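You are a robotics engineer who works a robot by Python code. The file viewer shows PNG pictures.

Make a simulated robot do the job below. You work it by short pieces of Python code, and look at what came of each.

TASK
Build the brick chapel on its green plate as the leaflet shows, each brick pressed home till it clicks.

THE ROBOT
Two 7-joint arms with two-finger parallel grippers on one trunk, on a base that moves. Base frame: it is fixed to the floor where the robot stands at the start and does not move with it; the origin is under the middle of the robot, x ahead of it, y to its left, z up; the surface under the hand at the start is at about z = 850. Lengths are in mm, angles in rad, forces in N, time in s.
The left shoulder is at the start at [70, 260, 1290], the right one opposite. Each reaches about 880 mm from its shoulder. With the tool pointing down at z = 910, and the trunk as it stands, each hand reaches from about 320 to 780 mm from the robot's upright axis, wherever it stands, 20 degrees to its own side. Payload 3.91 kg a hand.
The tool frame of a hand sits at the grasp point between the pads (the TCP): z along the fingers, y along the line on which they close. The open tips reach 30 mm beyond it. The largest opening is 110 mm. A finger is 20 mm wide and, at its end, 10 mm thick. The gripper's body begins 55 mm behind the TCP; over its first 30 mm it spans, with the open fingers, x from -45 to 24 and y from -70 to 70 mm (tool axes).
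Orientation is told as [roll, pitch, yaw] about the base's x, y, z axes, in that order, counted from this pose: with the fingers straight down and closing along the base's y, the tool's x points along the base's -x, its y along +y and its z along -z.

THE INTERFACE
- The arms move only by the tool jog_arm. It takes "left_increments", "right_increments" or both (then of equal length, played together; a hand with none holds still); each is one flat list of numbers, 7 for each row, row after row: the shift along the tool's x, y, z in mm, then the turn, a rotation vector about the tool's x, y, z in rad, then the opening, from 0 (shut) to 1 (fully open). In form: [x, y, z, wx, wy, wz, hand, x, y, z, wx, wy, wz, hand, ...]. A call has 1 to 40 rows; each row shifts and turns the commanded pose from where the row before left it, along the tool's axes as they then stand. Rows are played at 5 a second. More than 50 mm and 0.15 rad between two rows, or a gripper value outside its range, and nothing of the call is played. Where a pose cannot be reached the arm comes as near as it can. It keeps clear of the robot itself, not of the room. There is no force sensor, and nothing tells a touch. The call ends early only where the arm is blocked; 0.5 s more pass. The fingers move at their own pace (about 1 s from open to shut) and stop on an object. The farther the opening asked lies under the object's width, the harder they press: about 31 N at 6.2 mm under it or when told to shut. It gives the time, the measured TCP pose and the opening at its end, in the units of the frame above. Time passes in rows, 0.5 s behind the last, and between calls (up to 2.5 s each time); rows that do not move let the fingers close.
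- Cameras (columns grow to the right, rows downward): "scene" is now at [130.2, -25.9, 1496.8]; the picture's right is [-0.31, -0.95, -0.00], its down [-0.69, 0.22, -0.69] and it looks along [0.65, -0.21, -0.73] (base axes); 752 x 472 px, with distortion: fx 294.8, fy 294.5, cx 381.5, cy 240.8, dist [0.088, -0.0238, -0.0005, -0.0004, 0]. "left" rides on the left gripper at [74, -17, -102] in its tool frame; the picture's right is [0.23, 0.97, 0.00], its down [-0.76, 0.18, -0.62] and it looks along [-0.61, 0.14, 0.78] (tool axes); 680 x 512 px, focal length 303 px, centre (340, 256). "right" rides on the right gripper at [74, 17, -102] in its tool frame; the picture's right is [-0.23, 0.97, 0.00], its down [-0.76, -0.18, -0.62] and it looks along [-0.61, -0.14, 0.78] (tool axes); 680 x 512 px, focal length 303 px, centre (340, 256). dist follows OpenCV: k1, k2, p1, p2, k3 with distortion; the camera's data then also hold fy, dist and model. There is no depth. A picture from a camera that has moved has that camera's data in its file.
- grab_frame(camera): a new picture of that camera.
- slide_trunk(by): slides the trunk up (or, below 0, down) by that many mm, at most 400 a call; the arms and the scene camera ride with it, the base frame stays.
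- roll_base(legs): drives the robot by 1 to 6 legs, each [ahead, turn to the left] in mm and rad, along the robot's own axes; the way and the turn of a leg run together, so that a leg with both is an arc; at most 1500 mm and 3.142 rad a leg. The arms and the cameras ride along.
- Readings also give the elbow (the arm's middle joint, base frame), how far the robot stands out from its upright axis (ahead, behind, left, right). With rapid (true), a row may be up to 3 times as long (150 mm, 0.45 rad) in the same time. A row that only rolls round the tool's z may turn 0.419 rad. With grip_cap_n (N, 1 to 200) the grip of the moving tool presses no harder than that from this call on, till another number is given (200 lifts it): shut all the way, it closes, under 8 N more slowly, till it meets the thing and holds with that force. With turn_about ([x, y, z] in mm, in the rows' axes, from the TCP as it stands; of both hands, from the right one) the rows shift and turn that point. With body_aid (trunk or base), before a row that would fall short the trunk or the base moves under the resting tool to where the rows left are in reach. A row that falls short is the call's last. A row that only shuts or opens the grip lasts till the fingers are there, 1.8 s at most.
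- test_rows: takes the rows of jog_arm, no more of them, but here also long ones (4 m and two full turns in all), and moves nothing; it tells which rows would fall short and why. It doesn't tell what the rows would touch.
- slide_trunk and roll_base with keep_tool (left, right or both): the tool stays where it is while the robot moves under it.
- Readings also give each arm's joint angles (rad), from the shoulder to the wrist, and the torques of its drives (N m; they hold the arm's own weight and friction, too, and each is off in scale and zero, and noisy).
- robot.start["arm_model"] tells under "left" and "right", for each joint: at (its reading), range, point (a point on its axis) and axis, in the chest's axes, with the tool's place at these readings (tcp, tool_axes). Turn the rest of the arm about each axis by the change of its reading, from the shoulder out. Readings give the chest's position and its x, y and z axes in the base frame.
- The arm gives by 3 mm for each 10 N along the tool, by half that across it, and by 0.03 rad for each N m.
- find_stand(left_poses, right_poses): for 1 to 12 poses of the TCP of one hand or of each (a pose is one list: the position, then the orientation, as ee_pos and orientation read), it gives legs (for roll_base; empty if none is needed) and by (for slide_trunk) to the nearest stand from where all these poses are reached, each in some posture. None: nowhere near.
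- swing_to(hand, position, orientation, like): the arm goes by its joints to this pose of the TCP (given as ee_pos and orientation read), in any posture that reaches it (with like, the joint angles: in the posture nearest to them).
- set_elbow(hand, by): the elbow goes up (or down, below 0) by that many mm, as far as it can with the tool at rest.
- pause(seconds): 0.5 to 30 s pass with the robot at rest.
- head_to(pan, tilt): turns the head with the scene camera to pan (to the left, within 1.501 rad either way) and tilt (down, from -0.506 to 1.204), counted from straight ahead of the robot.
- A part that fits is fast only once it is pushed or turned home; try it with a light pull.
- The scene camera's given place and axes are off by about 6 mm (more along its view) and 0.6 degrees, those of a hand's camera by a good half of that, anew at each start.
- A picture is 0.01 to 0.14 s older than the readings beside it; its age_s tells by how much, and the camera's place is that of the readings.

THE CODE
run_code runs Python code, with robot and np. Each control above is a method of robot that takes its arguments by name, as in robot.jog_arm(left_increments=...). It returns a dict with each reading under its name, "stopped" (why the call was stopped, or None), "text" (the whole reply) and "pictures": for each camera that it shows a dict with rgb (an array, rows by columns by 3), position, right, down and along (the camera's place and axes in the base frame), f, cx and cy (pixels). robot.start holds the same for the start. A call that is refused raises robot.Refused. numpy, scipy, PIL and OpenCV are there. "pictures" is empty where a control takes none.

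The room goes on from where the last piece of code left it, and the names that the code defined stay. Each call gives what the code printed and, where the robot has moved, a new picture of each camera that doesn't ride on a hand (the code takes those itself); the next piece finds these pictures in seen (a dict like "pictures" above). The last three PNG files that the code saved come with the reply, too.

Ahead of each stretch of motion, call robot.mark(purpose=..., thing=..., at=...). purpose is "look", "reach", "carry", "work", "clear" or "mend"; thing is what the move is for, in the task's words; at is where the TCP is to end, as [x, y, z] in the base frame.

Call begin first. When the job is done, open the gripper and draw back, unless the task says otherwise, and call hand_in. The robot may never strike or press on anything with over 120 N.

Request:
begin()

```text
The code runs in /workdir/runs/start0.
time_s: 0.0
left_ee_pos: [314.4, 27.4, 1157.4]
left_orientation: [0.0, 0.0, 0.0]
left_grip_width: 110.1
left_joint angles: [2.119, 0.049, -1.597, 2.299, -1.189, 0.401, -2.391]
left_joint torques: [17.49, 3.14, 6.37, -4.39, 0.01, -0.09, -0.12]
left_elbow: [394.7, 247.4, 1486.9]
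right_ee_pos: [482.8, -444.4, 1193.6]
right_orientation: [0.001, -0.001, 0.001]
right_grip_width: 109.9
right_joint angles: [-0.574, 2.389, 0.478, 1.805, -1.136, 0.578, 2.367]
right_joint torques: [15.88, 11.16, 6.75, -3.74, 0.14, -0.17, 0.24]
right_elbow: [248.2, -507.2, 1517.1]
trunk travel left (down, up): [-800.0, 140.0]
robot x, y, heading: [0.8, -2.0, 0.0]
stands out: [537.0, 284.0, 324.0, 592.0]
chest position: [0.6, 0.5, 1290.1]
chest axes: [[1.0, 0.0, -0.0002], [0.0, 1.0, 0.0002], [0.0002, -0.0002, 1.0]]
head pan, tilt: [-0.311, 0.813]
at 0 s; pictures: scene
```

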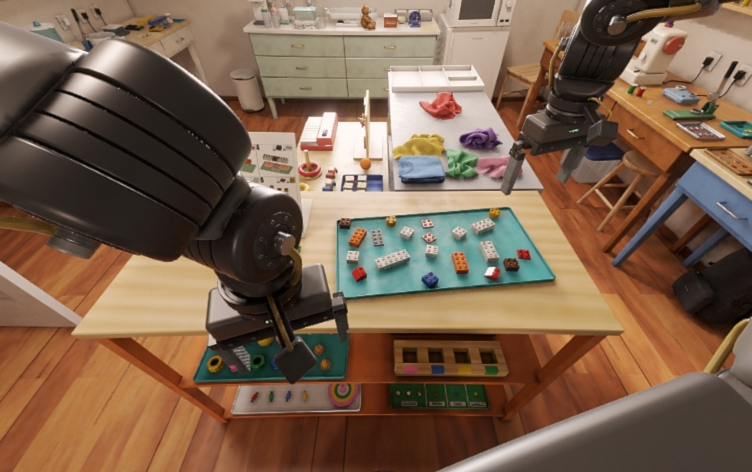

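```python
import numpy as np, cv2, json
from PIL import Image
print(robot.start.keys())
print({k:v for k,v in robot.start.items() if k not in('pictures','text')})
for c in ['left','right','scene']:
    r=robot.grab_frame(camera=c)
    p=r['pictures'][c]
    print({k:v for k,v in p.items() if k!='rgb'})
    im=Image.fromarray(p['rgb']); im=im.resize((im.width*2,im.height*2),Image.LANCZOS); im.save(c+'.png')
```

```text
dict_keys(['stopped', 'text', 'time_s', 'left_ee_pos', 'left_orientation', 'left_grip_width', 'left_joint angles', 'left_joint torques', 'left_elbow', 'right_ee_pos', 'right_orientation', 'right_grip_width', 'right_joint angles', 'right_joint torques', 'right_elbow', 'trunk travel left (down, up)', 'robot x, y, heading', 'stands out', 'chest position', 'chest axes', 'head pan, tilt', 'pictures', 'arm_model'])
{'stopped': None, 'time_s': 0.0, 'left_ee_pos': [314.4, 27.4, 1157.4], 'left_orientation': [0.0, 0.0, 0.0], 'left_grip_width': 110.1, 'left_joint angles': [2.119, 0.049, -1.597, 2.299, -1.189, 0.401, -2.391], 'left_joint torques': [17.49, 3.14, 6.37, -4.39, 0.01, -0.09, -0.12], 'left_elbow': [394.7, 247.4, 1486.9], 'right_ee_pos': [482.8, -444.4, 1193.6], 'right_orientation': [0.001, -0.001, 0.001], 'right_grip_width': 109.9, 'right_joint angles': [-0.574, 2.389, 0.478, 1.805, -1.136, 0.578, 2.367], 'right_joint torques': [15.88, 11.16, 6.75, -3.74, 0.14, -0.17, 0.24], 'right_elbow': [248.2, -507.2, 1517.1], 'trunk travel left (down, up)': [-800.0, 140.0], 'robot x, y, heading': [0.8, -2.0, 0.0], 'stands out': [537.0, 284.0, 324.0, 592.0], 'chest position': [0.6, 0.5, 1290.1], 'chest axes': [[1.0, 0.0, -0.0002], [0.0, 1.0, 0.0002], [0.0002, -0.0002, 1.0]], 'head pan, tilt': [-0.311, 0.813], 'arm_model': {'left': {'at': [2.11813, 0.04939, -1.59698, 2.29912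, -1.18857, 0.40073, -2.39093], 'range': [[-1.15192, 2.96706], [-0.40143, 2.56563], [-2.56563, 2.56563], [0.03491, 2.51327], [-1.46608, 1.46608], [-2.00713, 2.00713], [-3.00197, 3.00197]], 'point': [[69.8, 188.0, 0.0], [69.8, 260.4, 0.0], [166.6, 266.0, 59.1], [394.2, 248.1, 196.9], [293.0, 48.1, 129.3], [315.2, 27.5, 57.9], [315.2, 27.5, 2.9]], 'axis': [[0.0, -1.0, 0.0002], [-0.5206, 0.0002, 0.8538], [-0.8528, -0.0494, -0.52], [0.5193, 0.0261, -0.8542], [-0.6736, 0.6276, -0.3904], [0.6817, 0.7316, 0.0], [-0.0003, 0.0002, 1.0]], 'slides': [False, False, False, False, False, False, False], 'tcp': [315.3, 27.4, -132.1], 'tool_axes': [[-1.0, -0.0006, -0.0003], [-0.0006, 1.0, -0.0002], [0.0003, -0.0002, -1.0]]}, 'right': {'at': [-0.57334, 2.38866, 0.47874, 1.80537, -1.13551, 0.57718, 2.36632], 'range': [[-1.15192, 2.96706], [-0.40143, 2.56563], [-2.56563, 2.56563], [0.03491, 2.51327], [-1.46608, 1.46608], [-2.00713, 2.00713], [-3.00197, 3.00197]], 'point': [[69.8, -187.5, 0.1], [69.8, -259.9, 0.1], [114.7, -337.5, 69.7], [248.0, -508.2, 225.4], [452.0, -413.6, 160.4], [482.2, -443.3, 95.4], [482.3, -443.3, 40.4]], 'axis': [[0.0, -1.0, 0.0002], [-0.8401, 0.0001, 0.5424], [0.3958, -0.6836, 0.6132], [-0.0579, 0.6478, 0.7596], [0.598, -0.5867, 0.546], [0.7004, 0.7137, -0.0002], [0.0002, -0.0005, -1.0]], 'slides': [False, False, False, False, False, False, False], 'tcp': [482.3, -443.4, -94.6], 'tool_axes': [[-1.0, 0.0008, -0.0002], [0.0008, 1.0, -0.0005], [0.0002, -0.0005, -1.0]]}}}
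{'position': array([ 242.3,   10.1, 1258.7]), 'right': array([-2.267e-01,  9.739e-01, -2.000e-04]), 'down': array([0.7613, 0.1774, 0.6236]), 'along': array([ 0.6074,  0.1413, -0.7817]), 'f': 302.9, 'cx': 340.0, 'cy': 256.0, 'age_s': 0.063}
{'position': array([ 407.2, -425.8, 1297.3]), 'right': array([0.2262, 0.9741, 0.0014]), 'down': array([ 0.761 , -0.1776,  0.624 ]), 'along': array([ 0.6082, -0.14  , -0.7814]), 'f': 302.9, 'cx': 340.0, 'cy': 256.0, 'age_s': 0.071}
{'position': array([ 130.2,  -25.9, 1496.8]), 'right': array([-3.058e-01, -9.521e-01, -1.000e-04]), 'down': array([-0.6923,  0.2224, -0.6865]), 'along': array([ 0.6536, -0.2098, -0.7271]), 'f': 294.8, 'cx': 381.5, 'cy': 240.8, 'fy': 294.5, 'dist': array([ 0.088 , -0.0238, -0.0005, -0.0004,  0.    ]), 'model': 'radial', 'age_s': 0.086}
at 0 s; pictures: left.png, right.png, scene.png
```

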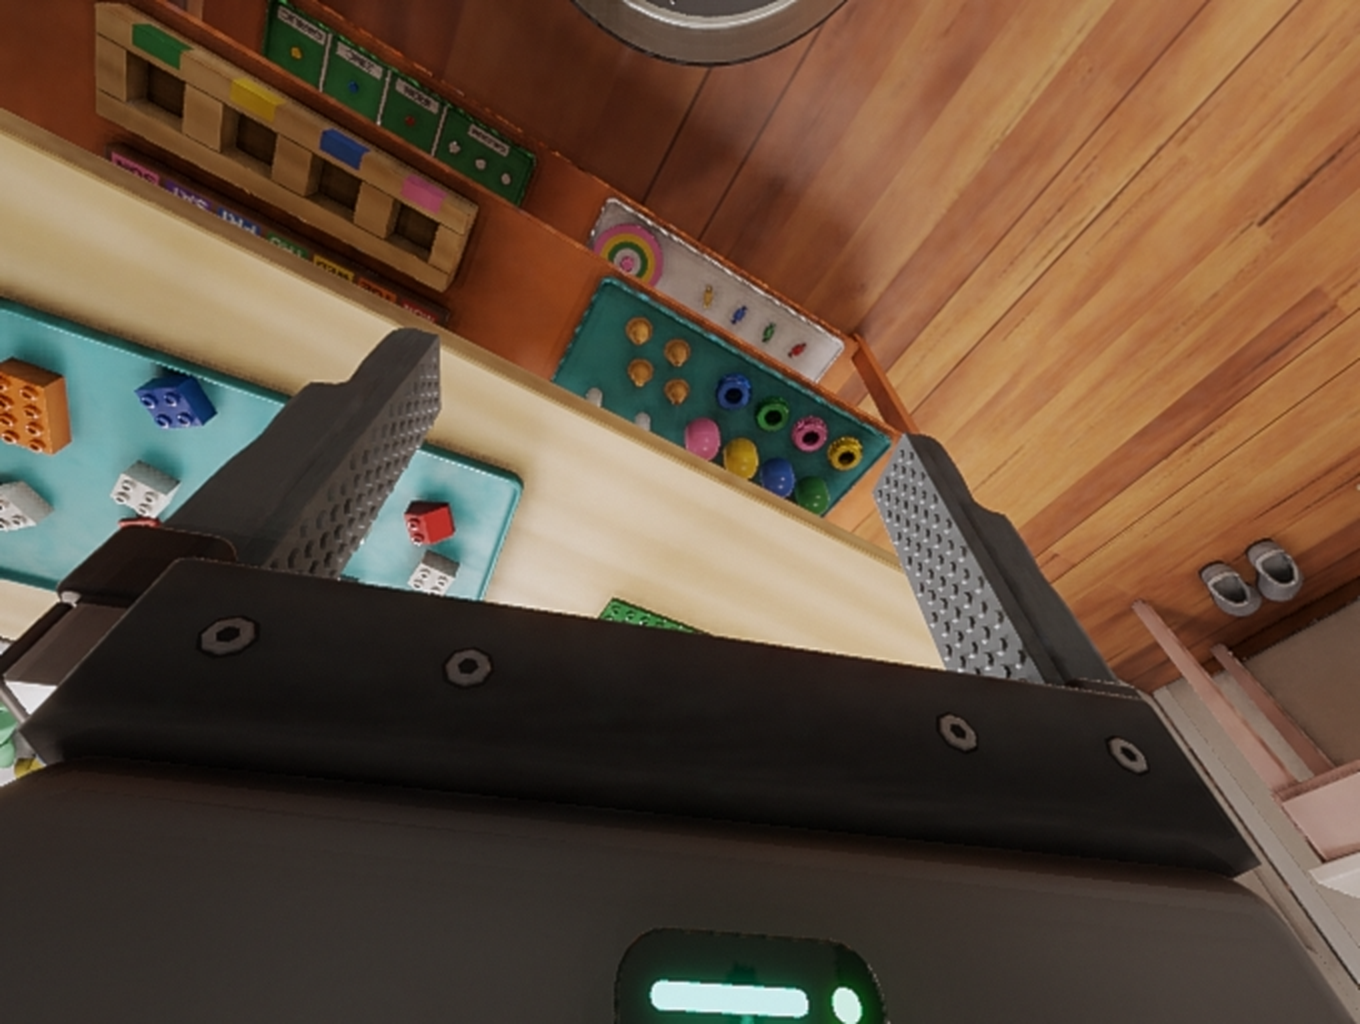

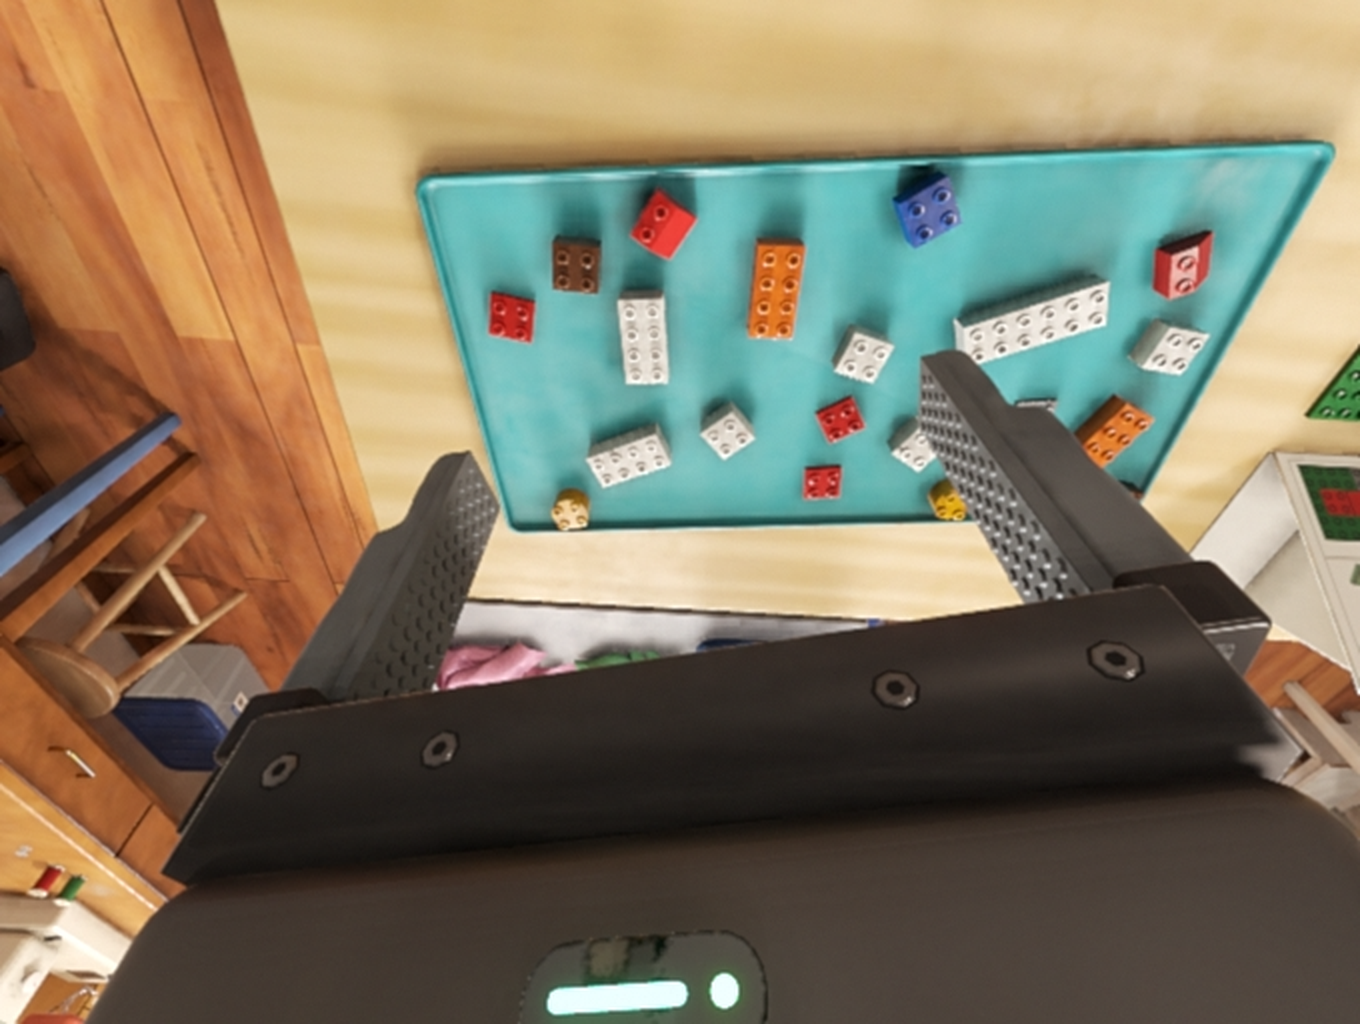

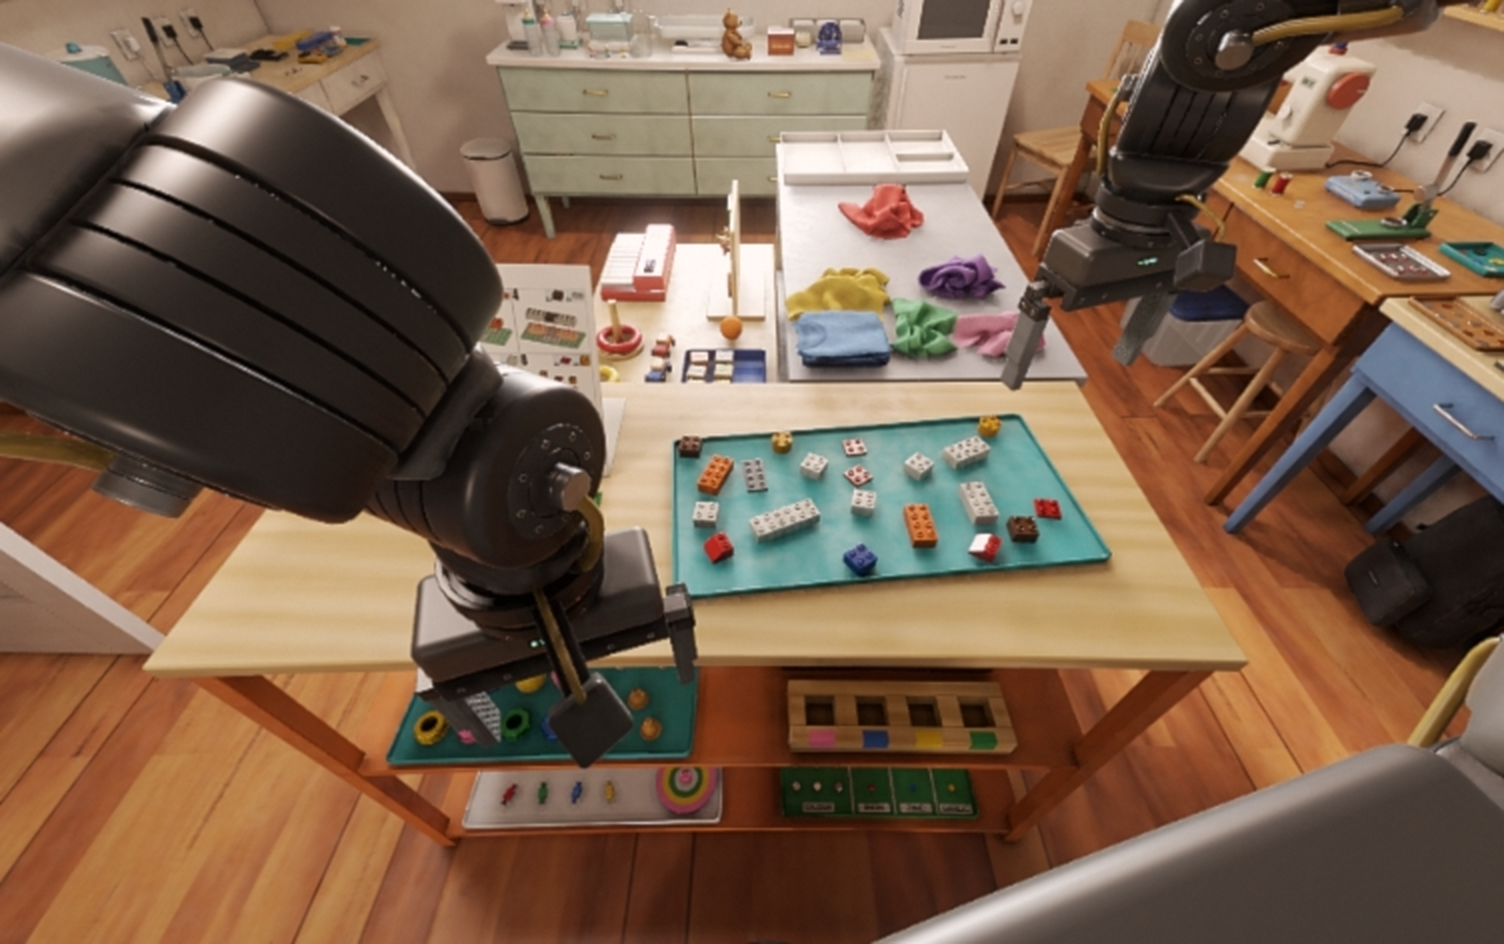

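```python
from scipy.spatial.transform import Rotation as Rot
np.set_printoptions(precision=2,suppress=True,linewidth=160)
R0=np.diag([-1.,1,-1])
def rpy2R(o): return Rot.from_euler('xyz',o).as_matrix()@R0
def R2rpy(R): return Rot.from_matrix(R@R0.T).as_euler('xyz')
def camK(p): return np.array([[p['f'],0,p['cx']],[0,p.get('fy',p['f']),p['cy']],[0,0,1.]])
def camR(p):
    M=np.stack([p['right'],p['down'],p['along']],1); U,S,Vt=np.linalg.svd(M); return U@Vt
def ray(p,uv):
    uv=np.asarray(uv,float).reshape(-1,1,2)
    d=np.asarray(p.get('dist',np.zeros(5)),float)
    n=cv2.undistortPoints(uv,camK(p),d).reshape(-1,2)
    v=np.c_[n,np.ones(len(n))]@camR(p).T
    return v/np.linalg.norm(v,axis=1,keepdims=True)
def bp(p,uv,z):
    v=ray(p,uv); o=np.asarray(p['position'],float)
    return o+v*((z-o[2])/v[:,2])[:,None]
def proj(p,X):
    X=np.asarray(X,float).reshape(-1,3); c=(X-p['position'])@camR(p)
    d=np.asarray(p.get('dist',np.zeros(5)),float)
    uv,_=cv2.projectPoints(c.reshape(-1,1,3),np.zeros(3),np.zeros(3),camK(p),d)
    return uv.reshape(-1,2)
def grab(c): return robot.grab_frame(camera=c)['pictures'][c]
def save(p,name,s=2,box=None,rot=False):
    a=p['rgb'] if isinstance(p,dict) else p
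    im=Image.fromarray(a)
    if box: im=im.crop(box)
    im=im.resize((int(im.width*s),int(im.height*s)),Image.LANCZOS)
    if rot: im=im.rotate(180)
    im.save(name)
S0=grab('scene');L0=grab('left');Rr0=grab('right')
print('table',bp(S0,[[73,335],[622,331],[540,191],[300,192]],850))
print('tray',bp(S0,[[336,219],[508,207],[555,280],[338,300]],858))
print('tray R',bp(Rr0,np.array([[420,180],[1335,145],[510,530]])/2,858))
print('leaflet base',bp(S0,[[313,199],[305,237]],850))
print('plate',bp(S0,[[300,248]],852),bp(Rr0,[[653,208]],852),bp(L0,[[305,299],[355,316]],852))
print('leaflet R',bp(Rr0,[[637,226],[595,290]],852))
save(S0,'a.png',6,(220,120,340,260))
save(Rr0,'b.png',6,(560,150,680,350),rot=True)
```

```text
table [[ 646.93  522.07  850.  ]
 [ 278.8  -643.32  850.  ]
 [ 769.97 -812.26  850.  ]
 [1026.09  -10.68  850.  ]]
tray [[ 840.14 -101.18  858.  ]
 [ 722.7  -652.47  858.  ]
 [ 434.24 -594.61  858.  ]
 [ 544.07  -44.83  858.  ]]
tray R [[ 443.95 -605.89  858.  ]
 [ 555.79  -38.53  858.  ]
 [ 733.69 -666.76  858.  ]]
leaflet base [[973.45 -47.9  850.  ]
 [797.74   3.72 850.  ]]
plate [[755.02  23.51 852.  ]] [[772.66  27.54 852.  ]] [[677.47  41.73 852.  ]
 [703.87 148.9  852.  ]]
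leaflet R [[806.32  14.67 852.  ]
 [961.47 -11.89 852.  ]]
at 0 s; pictures: a.png, b.png
```

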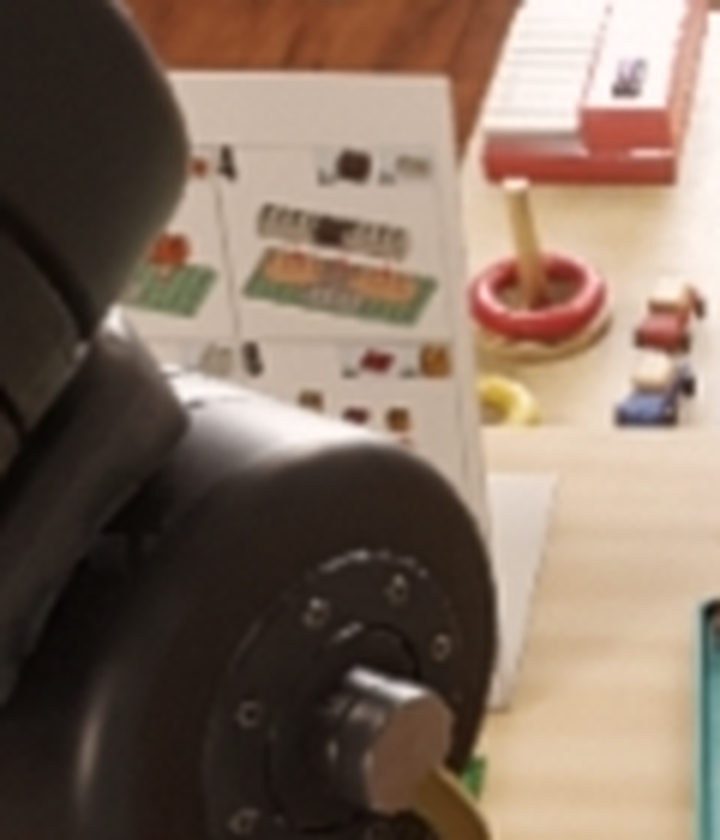

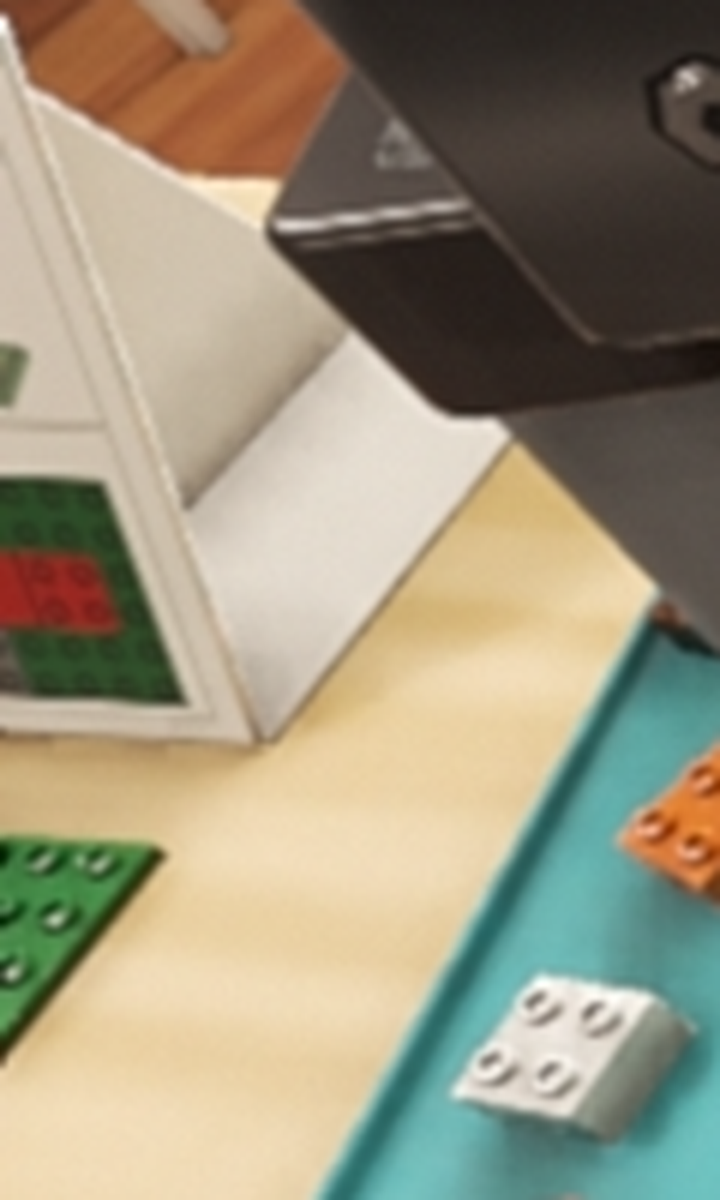

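```python
from scipy.spatial.transform import Slerp
st=robot.start
CMD={h:[np.array(st[h+'_ee_pos'],float),rpy2R(st[h+'_orientation']),1.0] for h in('left','right')}
LAST=st
def Rtool(yaw,tilt=0,roll=0):
    # yaw about base z; tilt>0 leans fingers forward (away from the camera side)
    return Rot.from_euler('z',yaw).as_matrix()@Rot.from_euler('y',-tilt).as_matrix()@Rot.from_euler('x',roll).as_matrix()@R0
def mkrows(h,wps,start=None):
    # wps: list of (pos,R,grip,step_mm[,nmin])
    p,R,g=start if start is not None else CMD[h]
    rows=[]
    for w in wps:
        p1=np.array(w[0],float) if w[0] is not None else p; R1=w[1] if w[1] is not None else R; g1=w[2] if w[2] is not None else g
        step=w[3] if len(w)>3 else 40
        rv=Rot.from_matrix(R.T@R1).as_rotvec()
        n=max(int(np.ceil(np.linalg.norm(p1-p)/step-1e-6)),int(np.ceil(np.linalg.norm(rv)/0.14)),w[4] if len(w)>4 else 1)
        Rc=R.copy()
        for i in range(n):
            d=Rc.T@((p1-p)/n)
            rows.append([*d,*(rv/n),float(np.clip(g1,0,1))])
            Rc=Rc@Rot.from_rotvec(rv/n).as_matrix()
        p,R,g=p1,R1,g1
    return rows,[p,R,g]
def flat(rows): return [float(x) for r in rows for x in r]
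def show(r,h):
    print(h,'t',r['time_s'],'pos',r[h+'_ee_pos'],'ori',r[h+'_orientation'],'w',r[h+'_grip_width'],'stopped',r['stopped'],'| meas-cmd',np.array(r[h+'_ee_pos'])-CMD[h][0], Rot.from_matrix(rpy2R(r[h+'_orientation'])@CMD[h][1].T).as_rotvec().round(4).tolist())
def go(h,wps,**kw):
    global LAST
    rows,end=mkrows(h,wps)
    assert len(rows)<=40,len(rows)
    r=robot.jog_arm(**{h+'_increments':flat(rows)},**kw)
    CMD[h]=end; LAST=r; show(r,h)
    if r['stopped']: print(r['text'])
    return r
def test(h,wps):
    rows,end=mkrows(h,wps)
    r=robot.test_rows(**{h+'_increments':flat(rows)}); print(r['text']); return r
v=ray(S0,[[294,133]])[0]
for x in (860,880,900,920): print(S0['position']+v*(x-130.2)/v[0])
test('left',[([680,270,1100],Rtool(-0.42,0.8),1,45)])
```

```text
[ 860.    -34.98 1143.18]
[ 880.    -35.23 1133.49]
[ 900.    -35.47 1123.8 ]
[ 920.    -35.72 1114.11]
left hand would fall short: row 5, 6, 7, 8, 9, 10 (row 5: joint 7 at its end (1 is at the shoulder); short by 40.0 mm and 0.087 rad; another posture of the arm reaches the last pose; with body_aid the robot looks for a place from which the rows are in reach)
at 0 s; pictures: scene
```

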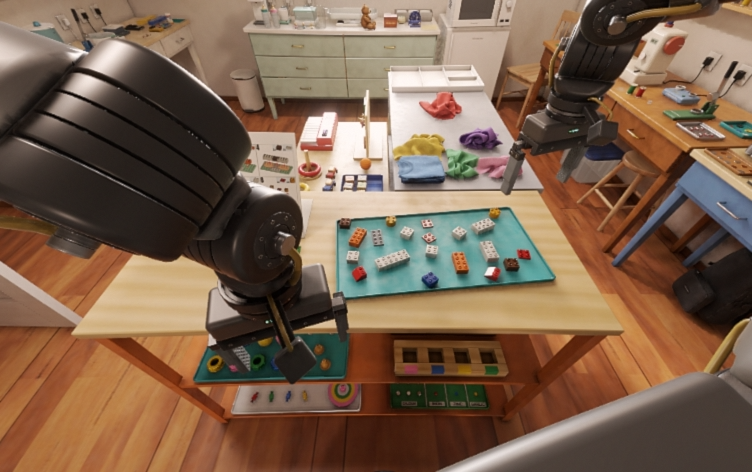

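```python
from scipy.optimize import least_squares
AM=robot.start['arm_model']
def fk(h,q,full=False):
    m=AM[h]; T=np.eye(4); pts=[]
    for i in range(7):
        a=np.array(m['axis'][i]); a=a/np.linalg.norm(a); p=np.array(m['point'][i])
        pts.append(T[:3,:3]@p+T[:3,3])
        Rr=Rot.from_rotvec(a*(q[i]-m['at'][i])).as_matrix(); Ti=np.eye(4); Ti[:3,:3]=Rr; Ti[:3,3]=p-Rr@p
        T=T@Ti
    pos=T[:3,:3]@np.array(m['tcp'])+T[:3,3]; R=T[:3,:3]@np.array(m['tool_axes']).T
    return (pos,R,np.array(pts)) if full else (pos,R)
def ik(h,pos,R,q0,w=0.02):
    rg=np.array(AM[h]['range']); q0=np.clip(q0,rg[:,0]+1e-3,rg[:,1]-1e-3)
    def f(q):
        p,Rr=fk(h,q); return np.r_[(p-pos)/100,Rot.from_matrix(Rr@R.T).as_rotvec()*2,w*(q-q0)]
    s=least_squares(f,q0,bounds=(rg[:,0],rg[:,1])); p,Rr=fk(h,s.x)
    return s.x,np.linalg.norm(p-pos),np.linalg.norm(Rot.from_matrix(Rr@R.T).as_rotvec())
chest=np.array([0.6,0.5,1290.1])
for h in('left','right'):
    P=np.array(AM[h]['point']); print(h,np.linalg.norm(P[3]-P[1]),np.linalg.norm(P[5]-P[3]),np.linalg.norm(P[4]-P[3]),np.linalg.norm(P[5]-P[4]),np.linalg.norm(np.array(AM[h]['tcp'])-P[5]))
rng=np.random.default_rng(0)
for R,nm in[(Rtool(-0.42,0.8),'cam below'),(Rtool(0,0.8),'cam below yaw0'),(Rtool(np.pi-0.3,-2.0),'cam above')]:
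  for k in range(6):
    rg=np.array(AM['left']['range']); q0=np.array(AM['left']['at']) if k==0 else rng.uniform(rg[:,0],rg[:,1])*0.6
    q,e,er=ik('left',np.array([680,270,1100])-chest,R,q0)
    print(nm,q,round(e,1),round(er,3),fk('left',q,True)[2][3]+chest)
```

```text
left 379.6791540234991 272.44515044316717 234.11791900664076 77.55746256808561 190.00005263157166
right 379.6949038372783 275.61141122965137 234.07298007245518 77.58305227303188 190.00005263157166
cam below [ 2.11  0.2  -2.57  1.99 -0.84 -0.77 -3.  ] 55.3 0.548 [ 404.54  320.86 1460.12]
cam below [ 1.62  0.26 -0.96  0.03 -1.45 -0.08  0.77] 63.7 0.423 [ 441.15  333.96 1327.08]
cam below [ 1.44  0.37 -2.57  0.03  1.29  1.31 -2.94] 53.4 0.593 [ 423.08  381.4  1217.6 ]
cam below [ 0.81 -0.29  0.55  1.74 -0.07 -1.79 -0.76] 0.0 0.0 [ 353.82  169.27 1054.62]
cam below [ 1.05  0.65 -0.59  1.62 -1.35 -0.6   1.61] 0.0 0.0 [ 354.13  475.02 1156.61]
cam below [ 0.99  0.57 -0.41  1.59 -1.47 -0.68  1.55] 0.1 0.0 [ 358.59  453.34 1134.92]
cam below yaw0 [ 2.12  0.25 -2.57  1.85 -0.78 -0.55 -3.  ] 23.5 0.236 [ 400.31  337.01 1461.9 ]
cam below yaw0 [ 0.66 -0.03  0.08  1.81 -0.13 -1.67  0.05] 0.0 0.0 [ 326.96  253.88 1010.28]
cam below yaw0 [ 0.67  0.05 -0.11  1.8   0.37 -1.67 -0.26] 0.0 0.0 [ 329.06  277.17 1012.61]
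cam below yaw0 [ 1.19  0.61 -0.86  1.68 -1.47 -0.88  2.24] 0.1 0.001 [ 378.6   458.62 1189.66]
cam below yaw0 [ 0.71  0.12 -0.28  1.77  0.83 -1.69 -0.53] 0.0 0.0 [ 339.86  297.48 1025.1 ]
cam below yaw0 [ 0.74  0.14 -0.34  1.75  0.98 -1.71 -0.63] 0.1 0.0 [ 345.09  304.11 1031.54]
cam above [ 0.41  0.52 -0.56  1.6   0.34  0.13 -2.53] 0.0 0.0 [229.89 433.73 992.  ]
cam above [ 0.62  0.68 -1.05  1.57  0.73  0.04 -2.32] 0.0 0.0 [ 264.85  477.4  1046.19]
cam above [ 0.75  0.72 -1.3   1.55  0.89 -0.02 -2.23] 0.1 0.0 [ 284.23  486.94 1072.5 ]
cam above [ 0.51 -0.25  0.8   1.52 -1.05 -0.1   3.  ] 0.1 0.0 [270.71 190.15 975.39]
cam above [ 1.61 -0.26  2.48  1.59  0.56 -1.98  0.12] 0.0 0.0 [ 441.48  181.38 1278.63]
cam above [ 0.59  0.67 -0.99  1.57  0.69  0.05 -2.34] 0.0 0.0 [ 260.27  473.96 1039.65]
at 0 s; pictures: none, as the robot has not moved
```

```python
pts=np.array([[572,0],[600,28],[650,54],[710,65],[770,56],[820,28],[848,0]])/2
for z in (0,100,200,300,400,600,800):
    P=bp(L0,pts,z); print(z,np.hypot(P[:,0]-.8,P[:,1]+2).round(0), P[3])
save(L0,'a.png',5,(240,0,470,120))
bricks0={'brownL':(690,443),'orangeL':(715,471),'white22a':(705,510),'slopeL':(718,545),'gray':(754,474),'yellowL':(781,438),'white26':(785,516),'white22b':(813,462),'redpA':(853,446),'redpB':(857,474),'white22c':(863,498),'blue':(859,554),'white22d':(918,462),'orangeR':(920,522),'white24far':(966,449),'white24near':(979,499),'yellowR':(989,423),'slopeR':(984,544),'brownR':(1022,524),'redpC':(1047,507)}
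B0={k:bp(S0,[np.array(v)/2],872)[0] for k,v in bricks0.items()}
for k,v in B0.items(): print(k,v)
save(S0,'b.png',6,(325,195,565,305))
```

```text
0 [295. 294. 286. 285. 293. 300. 301.] [277.19  69.51   0.  ]
100 [287. 288. 283. 282. 287. 289. 288.] [274.42  64.79 100.  ]
200 [280. 282. 279. 278. 280. 280. 276.] [271.65  60.07 200.  ]
300 [273. 277. 275. 274. 274. 271. 265.] [268.88  55.35 300.  ]
400 [267. 271. 271. 270. 269. 262. 255.] [266.1   50.63 400.  ]
600 [256. 262. 264. 263. 259. 249. 240.] [260.56  41.19 600.  ]
800 [248. 254. 257. 256. 251. 241. 231.] [255.02  31.75 800.  ]
brownL [ 804.88 -123.64  872.  ]
orangeL [ 734.17 -145.11  872.  ]
white22a [ 664.7  -112.66  872.  ]
slopeL [ 600.23 -114.34  872.  ]
gray [ 710.6  -198.28  872.  ]
yellowL [ 772.7  -261.78  872.  ]
white26 [ 620.29 -215.13  872.  ]
white22b [ 707.46 -290.18  872.  ]
redpA [ 721.32 -361.42  872.  ]
redpB [ 664.16 -342.66  872.  ]
white22c [ 618.04 -331.3   872.  ]
blue [ 530.05 -285.52  872.  ]
white22d [ 659.31 -439.25  872.  ]
orangeR [ 554.39 -386.47  872.  ]
white24far [ 662.29 -521.18  872.  ]
white24near [ 567.08 -484.42  872.  ]
yellowR [ 703.91 -586.6   872.  ]
slopeR [ 496.01 -447.5   872.  ]
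brownR [ 510.45 -513.83  872.  ]
redpC [ 526.36 -563.58  872.  ]
at 0 s; pictures: a.png, b.png
```

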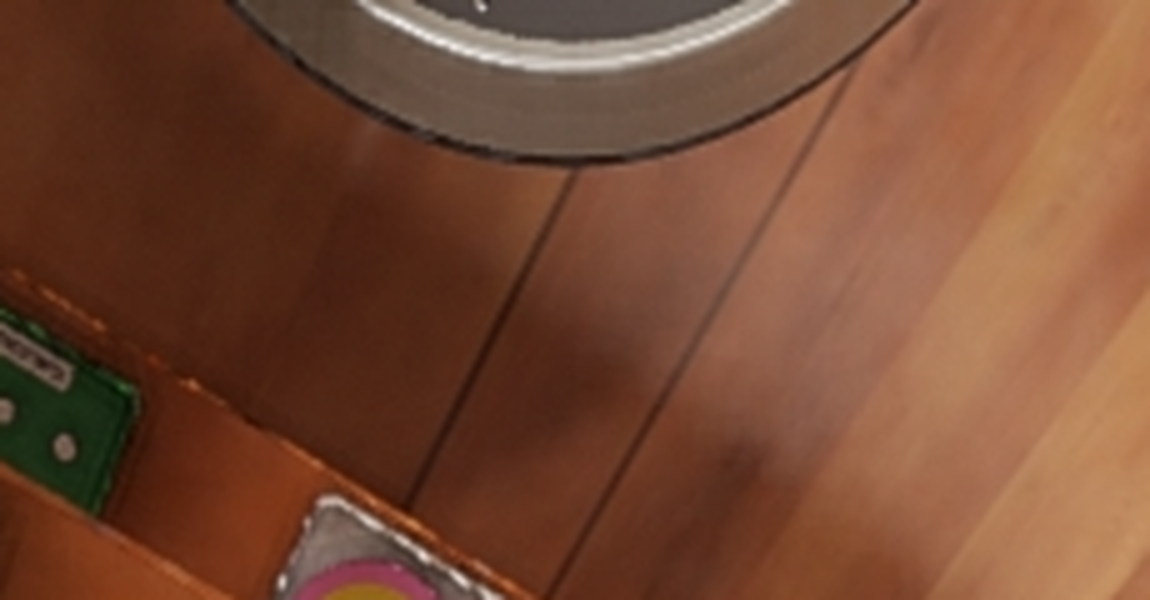

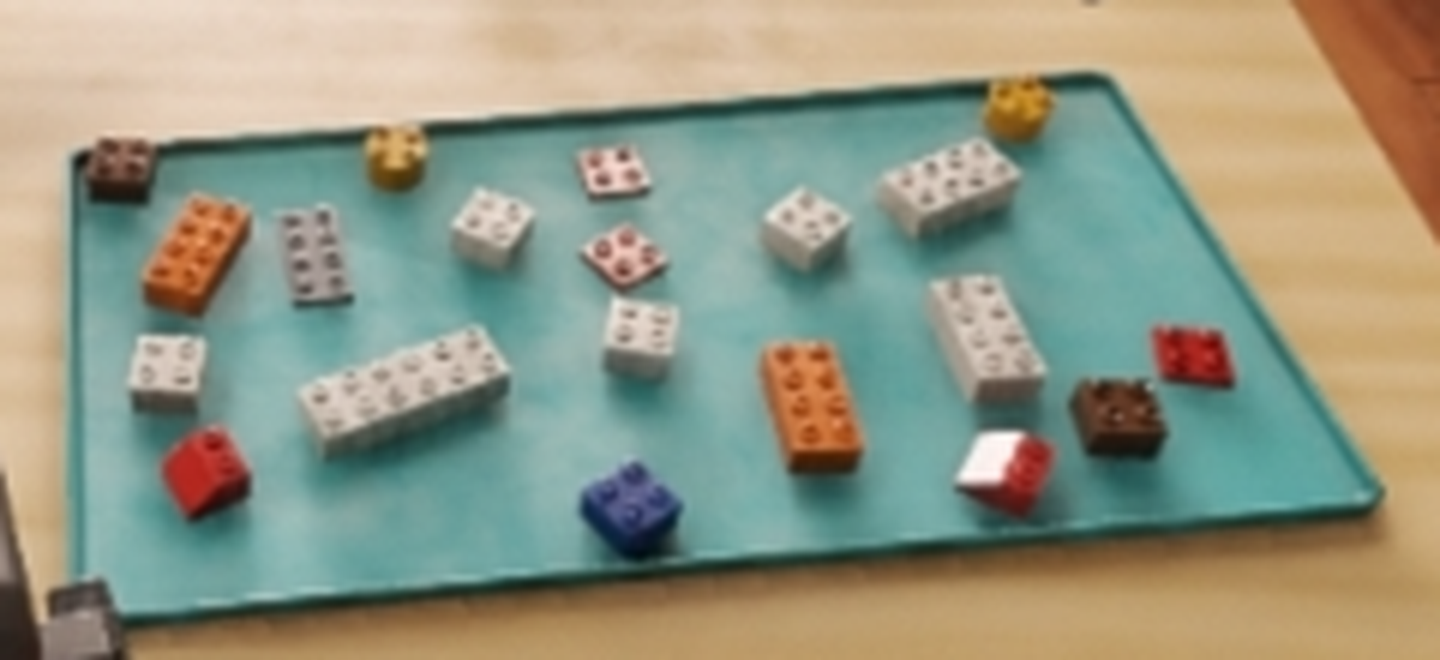

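```python
import time
def fkfast(h,q):
    m=FM[h]; R=np.eye(3); t=np.zeros(3); J=[];pts=[]
    for i in range(7):
        a=m['a'][i]; p=m['p'][i]; th=q[i]-m['at'][i]
        J.append((R@a,R@p+t))
        Rr=np.eye(3)+np.sin(th)*m['K'][i]+(1-np.cos(th))*m['K2'][i]
        t=R@(p-Rr@p)+t; R=R@Rr
    pos=R@m['tcp']+t; Rt=R@m['T']
    A=np.array([j[0] for j in J]); P=np.array([j[1] for j in J])
    Jm=np.vstack([np.cross(A,pos-P).T,A.T])
    return pos,Rt,Jm,P
FM={}
for h in AM:
    a=np.array(AM[h]['axis']); a/=np.linalg.norm(a,axis=1,keepdims=True)
    K=[np.array([[0,-x[2],x[1]],[x[2],0,-x[0]],[-x[1],x[0],0]]) for x in a]
    FM[h]=dict(a=a,p=np.array(AM[h]['point']),at=np.array(AM[h]['at']),K=K,K2=[k@k for k in K],tcp=np.array(AM[h]['tcp']),T=np.array(AM[h]['tool_axes']).T,rg=np.array(AM[h]['range']))
def ik2(h,pos,R,q0,n=80):
    rg=FM[h]['rg']; q=np.array(q0,float); mid=rg.mean(1); half=(rg[:,1]-rg[:,0])/2
    for it in range(n):
        p,Rt,J,P=fkfast(h,q)
        e=np.r_[(pos-p)/300,cv2.Rodrigues(R@Rt.T)[0].ravel()]
        J=J.copy(); J[:3]/=300
        Jp=J.T@np.linalg.inv(J@J.T+1e-3*np.eye(6))
        g=-((q-mid)/half)**5*0.3
        dq=Jp@e+(np.eye(7)-Jp@J)@g*(it<n-10)
        dq*=min(1,0.3/max(1e-9,np.abs(dq).max()))
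        q=np.clip(q+dq,rg[:,0],rg[:,1])
    p,Rt,J,P=fkfast(h,q)
    err=np.linalg.norm(pos-p)+300*np.linalg.norm(cv2.Rodrigues(R@Rt.T)[0])
    return q,err,np.minimum(q-rg[:,0],rg[:,1]-q).min(),P
U=np.array([0.953,-0.301]);V=np.array([0.301,0.953])
def tochest(stand,pos,R):
    x,y,hd,z=stand; Rz=Rot.from_euler('z',hd).as_matrix()
    return Rz.T@(np.array(pos)-[x,y,z]),Rz.T@R
qs=np.array([0.9,0.9,0.9,1.3,0,0.5,0.5])
t0=time.time()
for hd in(0,0.3,0.6):
 for v in(100,200):
  for z in (1290,1190):
    xy=130*U+v*V; stand=(*xy,hd,z); out=[]
    for pos,yaws in[([760,200,900],[1.33]),([760,200,1020],[1.33]),([730,60,900],[1.33]),([704,-587,885],[0,.8,1.57]),([805,-124,885],[0,1.4]),([496,-447,885],[0,.8,1.57]),([530,-285,885],[0,1.57])]:
        for yw in yaws:
            q,e,m,P=ik2('right',*tochest(stand,pos,Rtool(yw)),qs,50)
            out.append('%.2f'%m if e<2 else 'X%d'%e)
    print(hd,v,z,out)
print(time.time()-t0)
```

```text
0 100 1290 ['X277', 'X459', 'X321', 'X457', 'X457', '0.13', 'X368', '0.05', '0.35', '0.38', '0.36', '0.00', '0.05']
0 100 1190 ['X384', 'X401', 'X327', '0.00', '0.23', '0.32', 'X210', '0.01', '0.36', '0.37', '0.37', '0.08', '0.06']
0 200 1290 ['X382', 'X380', 'X230', 'X302', 'X302', 'X302', 'X325', '0.10', '0.29', '0.39', '0.37', '0.27', '0.32']
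0 200 1190 ['X385', 'X329', 'X235', 'X102', 'X100', 'X100', 'X239', '0.07', '0.46', '0.47', '0.44', '0.23', '0.23']
0.3 100 1290 ['X147', 'X181', 'X99', '0.01', '0.27', '0.31', 'X328', '0.19', '0.19', '0.37', '0.40', 'X292', '0.19']
0.3 100 1190 ['X174', 'X224', 'X112', '0.17', '0.40', '0.45', 'X390', '0.16', '0.27', '0.27', '0.27', 'X7', 'X8']
0.3 200 1290 ['X151', 'X162', 'X19', 'X192', 'X560', 'X192', 'X379', '0.31', '0.46', '0.42', '0.41', '0.03', '0.29']
0.3 200 1190 ['X163', 'X141', 'X18', '0.11', 'X430', '0.26', 'X485', '0.29', '0.51', '0.52', '0.52', '0.10', '0.10']
0.6 100 1290 ['0.00', 'X8', '0.04', '0.12', '0.48', '0.45', 'X728', '0.41', 'X61', '0.48', '0.48', '0.00', '0.13']
0.6 100 1190 ['X8', 'X375', '0.02', 'X88', '0.63', '0.56', 'X675', '0.43', 'X302', '0.33', '0.33', 'X255', 'X48']
0.6 200 1290 ['0.00', 'X7', '0.15', '0.32', '0.40', '0.39', '0.09', '0.39', 'X57', '0.61', '0.61', 'X56', '0.30']
0.6 200 1190 ['X6', 'X8', '0.14', '0.17', 'X196', 'X196', '0.37', '0.45', 'X284', '0.36', '0.36', 'X302', '0.12']
3.065183639526367
at 0 s; pictures: none, as the robot has not moved
```

```python
def ik3(h,pos,R,q0,wm=0.03):
    rg=FM[h]['rg']; mid=rg.mean(1); half=(rg[:,1]-rg[:,0])/2
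    def f(q):
        p,Rt,J,P=fkfast(h,q)
        return np.r_[(p-pos)/100,3*cv2.Rodrigues(Rt@R.T)[0].ravel(),wm*((q-mid)/half)**3]
    def jac(q):
        p,Rt,J,P=fkfast(h,q)
        return np.vstack([J[:3]/100,3*J[3:],np.diag(wm*3*((q-mid)/half)**2/half)])
    s=least_squares(f,np.clip(q0,rg[:,0]+1e-3,rg[:,1]-1e-3),jac,bounds=(rg[:,0],rg[:,1]),max_nfev=60)
    q=s.x;p,Rt,J,P=fkfast(h,q)
    err=np.linalg.norm(pos-p)+300*np.linalg.norm(cv2.Rodrigues(R@Rt.T)[0])
    return q,err,np.minimum(q-rg[:,0],rg[:,1]-q).min(),P
for pos,yw in[([482,-444,1193],0),([500,-300,900],0),([500,-300,900],1.5),([550,-100,900],1.3),([550,0,900],1.3),([500,100,900],1.0),([450,-600,900],1.0),([200,-700,900],1.0)]:
    res=[]
    for k in range(10):
        rg=FM['right']['rg']; q0=FM['right']['at'] if k==0 else rng.uniform(rg[:,0],rg[:,1])
        q,e,m,P=ik3('right',np.array(pos)-chest,Rtool(yw),q0)
        if e<2 and not any(np.abs(q-r).max()<0.1 for r in res): res.append(q); print(pos,yw,k,q,round(m,2),P[3]+chest)
```

```text
[482, -444, 1193] 0 0 [-0.57  2.39  0.45  1.81 -1.11  0.58  2.37] 0.17 [ 247.75 -506.46 1517.53]
[482, -444, 1193] 0 2 [ 2.4  -0.08  2.24  1.84  0.8   0.65  2.98] 0.03 [ 341.94 -252.65 1555.54]
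[482, -444, 1193] 0 4 [ 2.46  0.86 -2.42  1.78 -1.35  0.5   2.31] 0.11 [ 255.08 -531.52 1480.01]
[500, -300, 900] 0 1 [ 1.52  0.68 -1.97  1.74 -1.15 -0.1   2.61] 0.31 [ 380.98 -476.22 1263.64]
[500, -300, 900] 0 2 [ 1.7  -0.4   2.3   1.77  0.89 -0.01 -2.89] 0.0 [ 427.62 -132.95 1314.42]
[500, -300, 900] 1.5 2 [ 1.56  0.67 -2.03  1.74 -1.11 -0.09  1.12] 0.35 [ 383.58 -473.33 1272.  ]
[500, -300, 900] 1.5 3 [ 1.76 -0.35  2.42  1.78  0.77  0.02  1.85] 0.05 [ 431.34 -149.85 1333.79]
[550, -100, 900] 1.3 1 [ 1.55  0.14 -2.03  1.4  -1.11  0.06  1.54] 0.36 [ 448.58 -285.98 1268.98]
[550, 0, 900] 1.3 2 [ 0.61 -0.23 -0.6   1.31  0.45 -1.97 -1.09] 0.04 [ 300.12 -154.47 1006.67]
[550, 0, 900] 1.3 4 [ 1.52 -0.11 -2.02  1.15 -1.14  0.13  1.57] 0.29 [ 442.22 -189.34 1258.27]
[500, 100, 900] 1.0 3 [ 1.48 -0.34 -1.98  1.02 -1.2   0.12  1.97] 0.06 [ 414.61 -105.27 1246.14]
[450, -600, 900] 1.0 2 [ 1.44  1.2  -1.86  1.36 -1.16  0.04  0.75] 0.31 [ 234.15 -600.59 1259.43]
[450, -600, 900] 1.0 5 [1.6  0.3  2.13 1.39 1.01 0.13 1.99] 0.43 [ 424.19 -397.19 1285.3 ]
[200, -700, 900] 1.0 0 [ 0.13  1.82 -1.14  1.69 -0.56  0.15  0.6 ] 0.75 [  74.76 -633.18 1356.84]
[200, -700, 900] 1.0 3 [-1.02  1.21  0.86  1.57 -1.38 -0.19  0.26] 0.08 [ -14.32 -621.62 1214.12]
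[200, -700, 900] 1.0 5 [1.72 0.81 2.13 1.65 0.9  0.05 1.26] 0.44 [ 312.06 -551.55 1310.77]
[200, -700, 900] 1.0 9 [2.07 0.96 2.26 1.7  0.45 0.17 1.06] 0.31 [ 251.72 -583.89 1367.7 ]
at 0 s; pictures: none, as the robot has not moved
```

```python
qs=np.array([1.5,0.6,-2.0,1.5,-1.1,0,1.3])
t0=time.time()
for hd in(0,0.2,0.4,0.6):
 for v in(100,160,220):
  for z in (1290,1340):
    xy=130*U+v*V; stand=(*xy,hd,z); out=[]
    for pos,yaws in[([760,200,885],[1.33]),([750,130,1040],[1.33]),([730,60,900],[1.33]),([704,-587,885],[0,1.57]),([704,-587,990],[1.]),([805,-124,885],[1.4]),([496,-447,885],[0,1.57]),([530,-285,1000],[1.57])]:
        for yw in yaws:
            q,e,m,P=ik3('right',*tochest(stand,pos,Rtool(yw)),qs)
            out.append('%.2f(%.1f)'%(m,q[3]) if e<2 else 'X%d'%e)
    print(hd,v,z,*out)
print(time.time()-t0)
```

```text
0 100 1290 X85 X2 0.23(1.0) 0.33(0.5) 0.33(0.5) 0.23(0.7) 0.33(0.8) 0.31(2.0) 0.31(2.0) 0.17(2.3)
0 100 1340 X71 X5 0.20(0.8) 0.13(0.4) 0.13(0.4) 0.30(0.6) 0.38(0.6) 0.41(1.9) 0.42(1.9) 0.24(2.3)
0 160 1290 X27 0.22(1.1) 0.34(1.3) X2 X2 0.02(0.5) 0.34(1.0) 0.34(1.9) 0.34(1.9) 0.18(2.3)
0 160 1340 X40 0.22(1.1) 0.34(1.1) X13 X13 0.03(0.4) 0.35(0.8) 0.46(1.8) 0.46(1.8) 0.24(2.3)
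0 220 1290 0.15(0.8) 0.36(1.4) 0.36(1.5) X29 X29 X26 0.35(1.1) 0.40(1.7) 0.40(1.7) 0.09(2.3)
0 220 1340 0.10(0.6) 0.35(1.4) 0.36(1.3) X40 X40 X25 0.36(1.0) 0.51(1.6) 0.52(1.6) 0.18(2.2)
0.2 100 1290 0.00(0.5) 0.34(1.2) 0.35(1.3) 0.34(0.8) 0.34(0.8) 0.14(0.9) 0.35(1.2) 0.45(2.1) 0.45(2.1) 0.01(2.5)
0.2 100 1340 X14 0.33(1.2) 0.35(1.2) 0.45(0.6) 0.45(0.6) 0.24(0.9) 0.37(1.1) 0.56(2.0) 0.56(2.0) 0.09(2.4)
0.2 160 1290 0.29(0.9) 0.35(1.5) 0.36(1.5) 0.41(0.5) 0.40(0.5) 0.16(0.6) 0.35(1.3) 0.56(2.0) 0.56(2.0) 0.00(2.5)
0.2 160 1340 0.24(0.7) 0.35(1.4) 0.37(1.4) 0.27(0.4) 0.27(0.4) 0.29(0.6) 0.38(1.2) 0.66(1.9) 0.66(1.9) 0.12(2.4)
0.2 220 1290 0.35(1.2) 0.36(1.7) 0.36(1.7) 0.00(0.3) 0.00(0.3) X8 0.35(1.4) 0.70(1.8) 0.70(1.8) 0.14(2.4)
0.2 220 1340 0.34(1.1) 0.36(1.6) 0.37(1.6) X12 X12 0.00(0.3) 0.38(1.3) 0.80(1.7) 0.80(1.7) 0.21(2.3)
0.4 100 1290 0.32(1.0) 0.34(1.5) 0.36(1.6) 0.42(0.9) 0.42(0.9) 0.70(1.2) 0.35(1.5) 0.42(2.1) 0.42(2.1) X15
0.4 100 1340 0.32(0.8) 0.35(1.5) 0.37(1.5) 0.54(0.8) 0.55(0.8) 0.23(1.0) 0.38(1.3) 0.53(2.0) 0.53(2.0) 0.02(2.5)
0.4 160 1290 0.35(1.3) 0.34(1.7) 0.35(1.8) 0.48(0.6) 0.48(0.6) 0.04(0.6) 0.34(1.5) 0.55(2.0) 0.55(2.0) 0.01(2.5)
0.4 160 1340 0.35(1.2) 0.35(1.7) 0.37(1.7) 0.45(0.5) 0.46(0.5) 0.25(0.6) 0.39(1.4) 0.66(1.9) 0.66(1.9) 0.09(2.4)
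0.4 220 1290 0.36(1.5) 0.32(1.9) 0.34(1.9) 0.30(0.3) 0.31(0.3) 0.02(0.2) 0.33(1.6) 0.68(1.8) 0.63(1.8) 0.12(2.4)
0.4 220 1340 0.37(1.4) 0.33(1.9) 0.37(1.8) X9 X9 0.24(0.3) 0.40(1.5) 0.81(1.7) 0.81(1.7) 0.18(2.3)
0.6 100 1290 0.35(1.3) 0.31(1.8) 0.34(1.8) 0.86(1.1) 0.86(1.1) 0.65(1.2) 0.33(1.6) 0.47(2.0) 0.47(2.0) X24
0.6 100 1340 0.36(1.2) 0.32(1.7) 0.37(1.7) 0.92(1.0) 0.92(1.0) 0.74(1.2) 0.40(1.5) 0.58(1.9) 0.58(1.9) 0.01(2.5)
0.6 160 1290 0.35(1.6) 0.29(2.0) 0.32(2.0) 0.60(0.8) 0.76(0.8) 0.71(1.0) 0.32(1.7) 0.64(1.9) 0.47(1.9) 0.03(2.5)
0.6 160 1340 0.37(1.4) 0.31(1.9) 0.36(1.9) 0.56(0.6) 0.60(0.6) 0.73(1.0) 0.42(1.6) 0.74(1.8) 0.74(1.8) 0.10(2.4)
0.6 220 1290 0.35(1.8) 0.25(2.1) 0.30(2.1) X46 X46 0.39(0.7) 0.34(1.7) 0.64(1.7) 0.21(1.7) 0.16(2.4)
0.6 220 1340 0.37(1.6) 0.28(2.1) 0.35(2.0) X23 X23 X10 0.46(1.6) 0.69(1.6) 0.16(1.6) 0.22(2.3)
5.814037084579468
at 0 s; pictures: none, as the robot has not moved
```

```python
def sync(r,hs=('left','right')):
    global LAST
    LAST=r
    for h in hs: CMD[h]=[np.array(r[h+'_ee_pos'],float),rpy2R(r[h+'_orientation']),CMD[h][2]]
robot.mark(purpose='reach',thing='bricks on the tray and the green plate',at=[771,-158,1193])
r=robot.roll_base(legs=[[0,0.70],[192,-0.35]])
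print(r['text']); sync(r)
robot.mark(purpose='look',thing='leaflet and green plate',at=list(r['left_ee_pos']))
r=robot.head_to(pan=-0.55,tilt=0.85); sync(r)
S1=grab('scene'); R1=grab('right'); L1=grab('left')
save(S1,'scene.png'); save(R1,'right.png',rot=True); save(L1,'left.png',rot=True)
```

```text
time_s: 4.1
left_ee_pos: [454.7, 230.3, 1156.9]
left_orientation: [-0.001, 0.0, 0.344]
left_grip_width: 110.1
left_joint angles: [2.117, 0.049, -1.597, 2.299, -1.189, 0.401, -2.393]
left_joint torques: [17.36, 3.54, 6.14, -4.3, 0.06, -0.21, -0.06]
left_elbow: [456.6, 463.8, 1488.7]
right_ee_pos: [771.6, -156.3, 1195.8]
right_orientation: [0.0, -0.001, 0.344]
right_grip_width: 109.9
right_joint angles: [-0.574, 2.389, 0.478, 1.805, -1.134, 0.578, 2.367]
right_joint torques: [15.75, 10.05, 6.08, -3.33, 0.05, -0.31, 0.2]
right_elbow: [573.7, -296.0, 1515.7]
trunk travel left (down, up): [-800.0, 140.0]
robot x, y, heading: [167.6, 97.4, 0.347]
stands out: [536.0, 284.0, 325.0, 591.0]
chest position: [166.9, 97.0, 1288.4]
chest axes: [[0.9413, 0.3375, 0.0009], [-0.3375, 0.9413, -0.0004], [-0.001, 0.0, 1.0]]
head pan, tilt: [-0.311, 0.813]
at 5 s; pictures: scene, scene.png, right.png, left.png
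```

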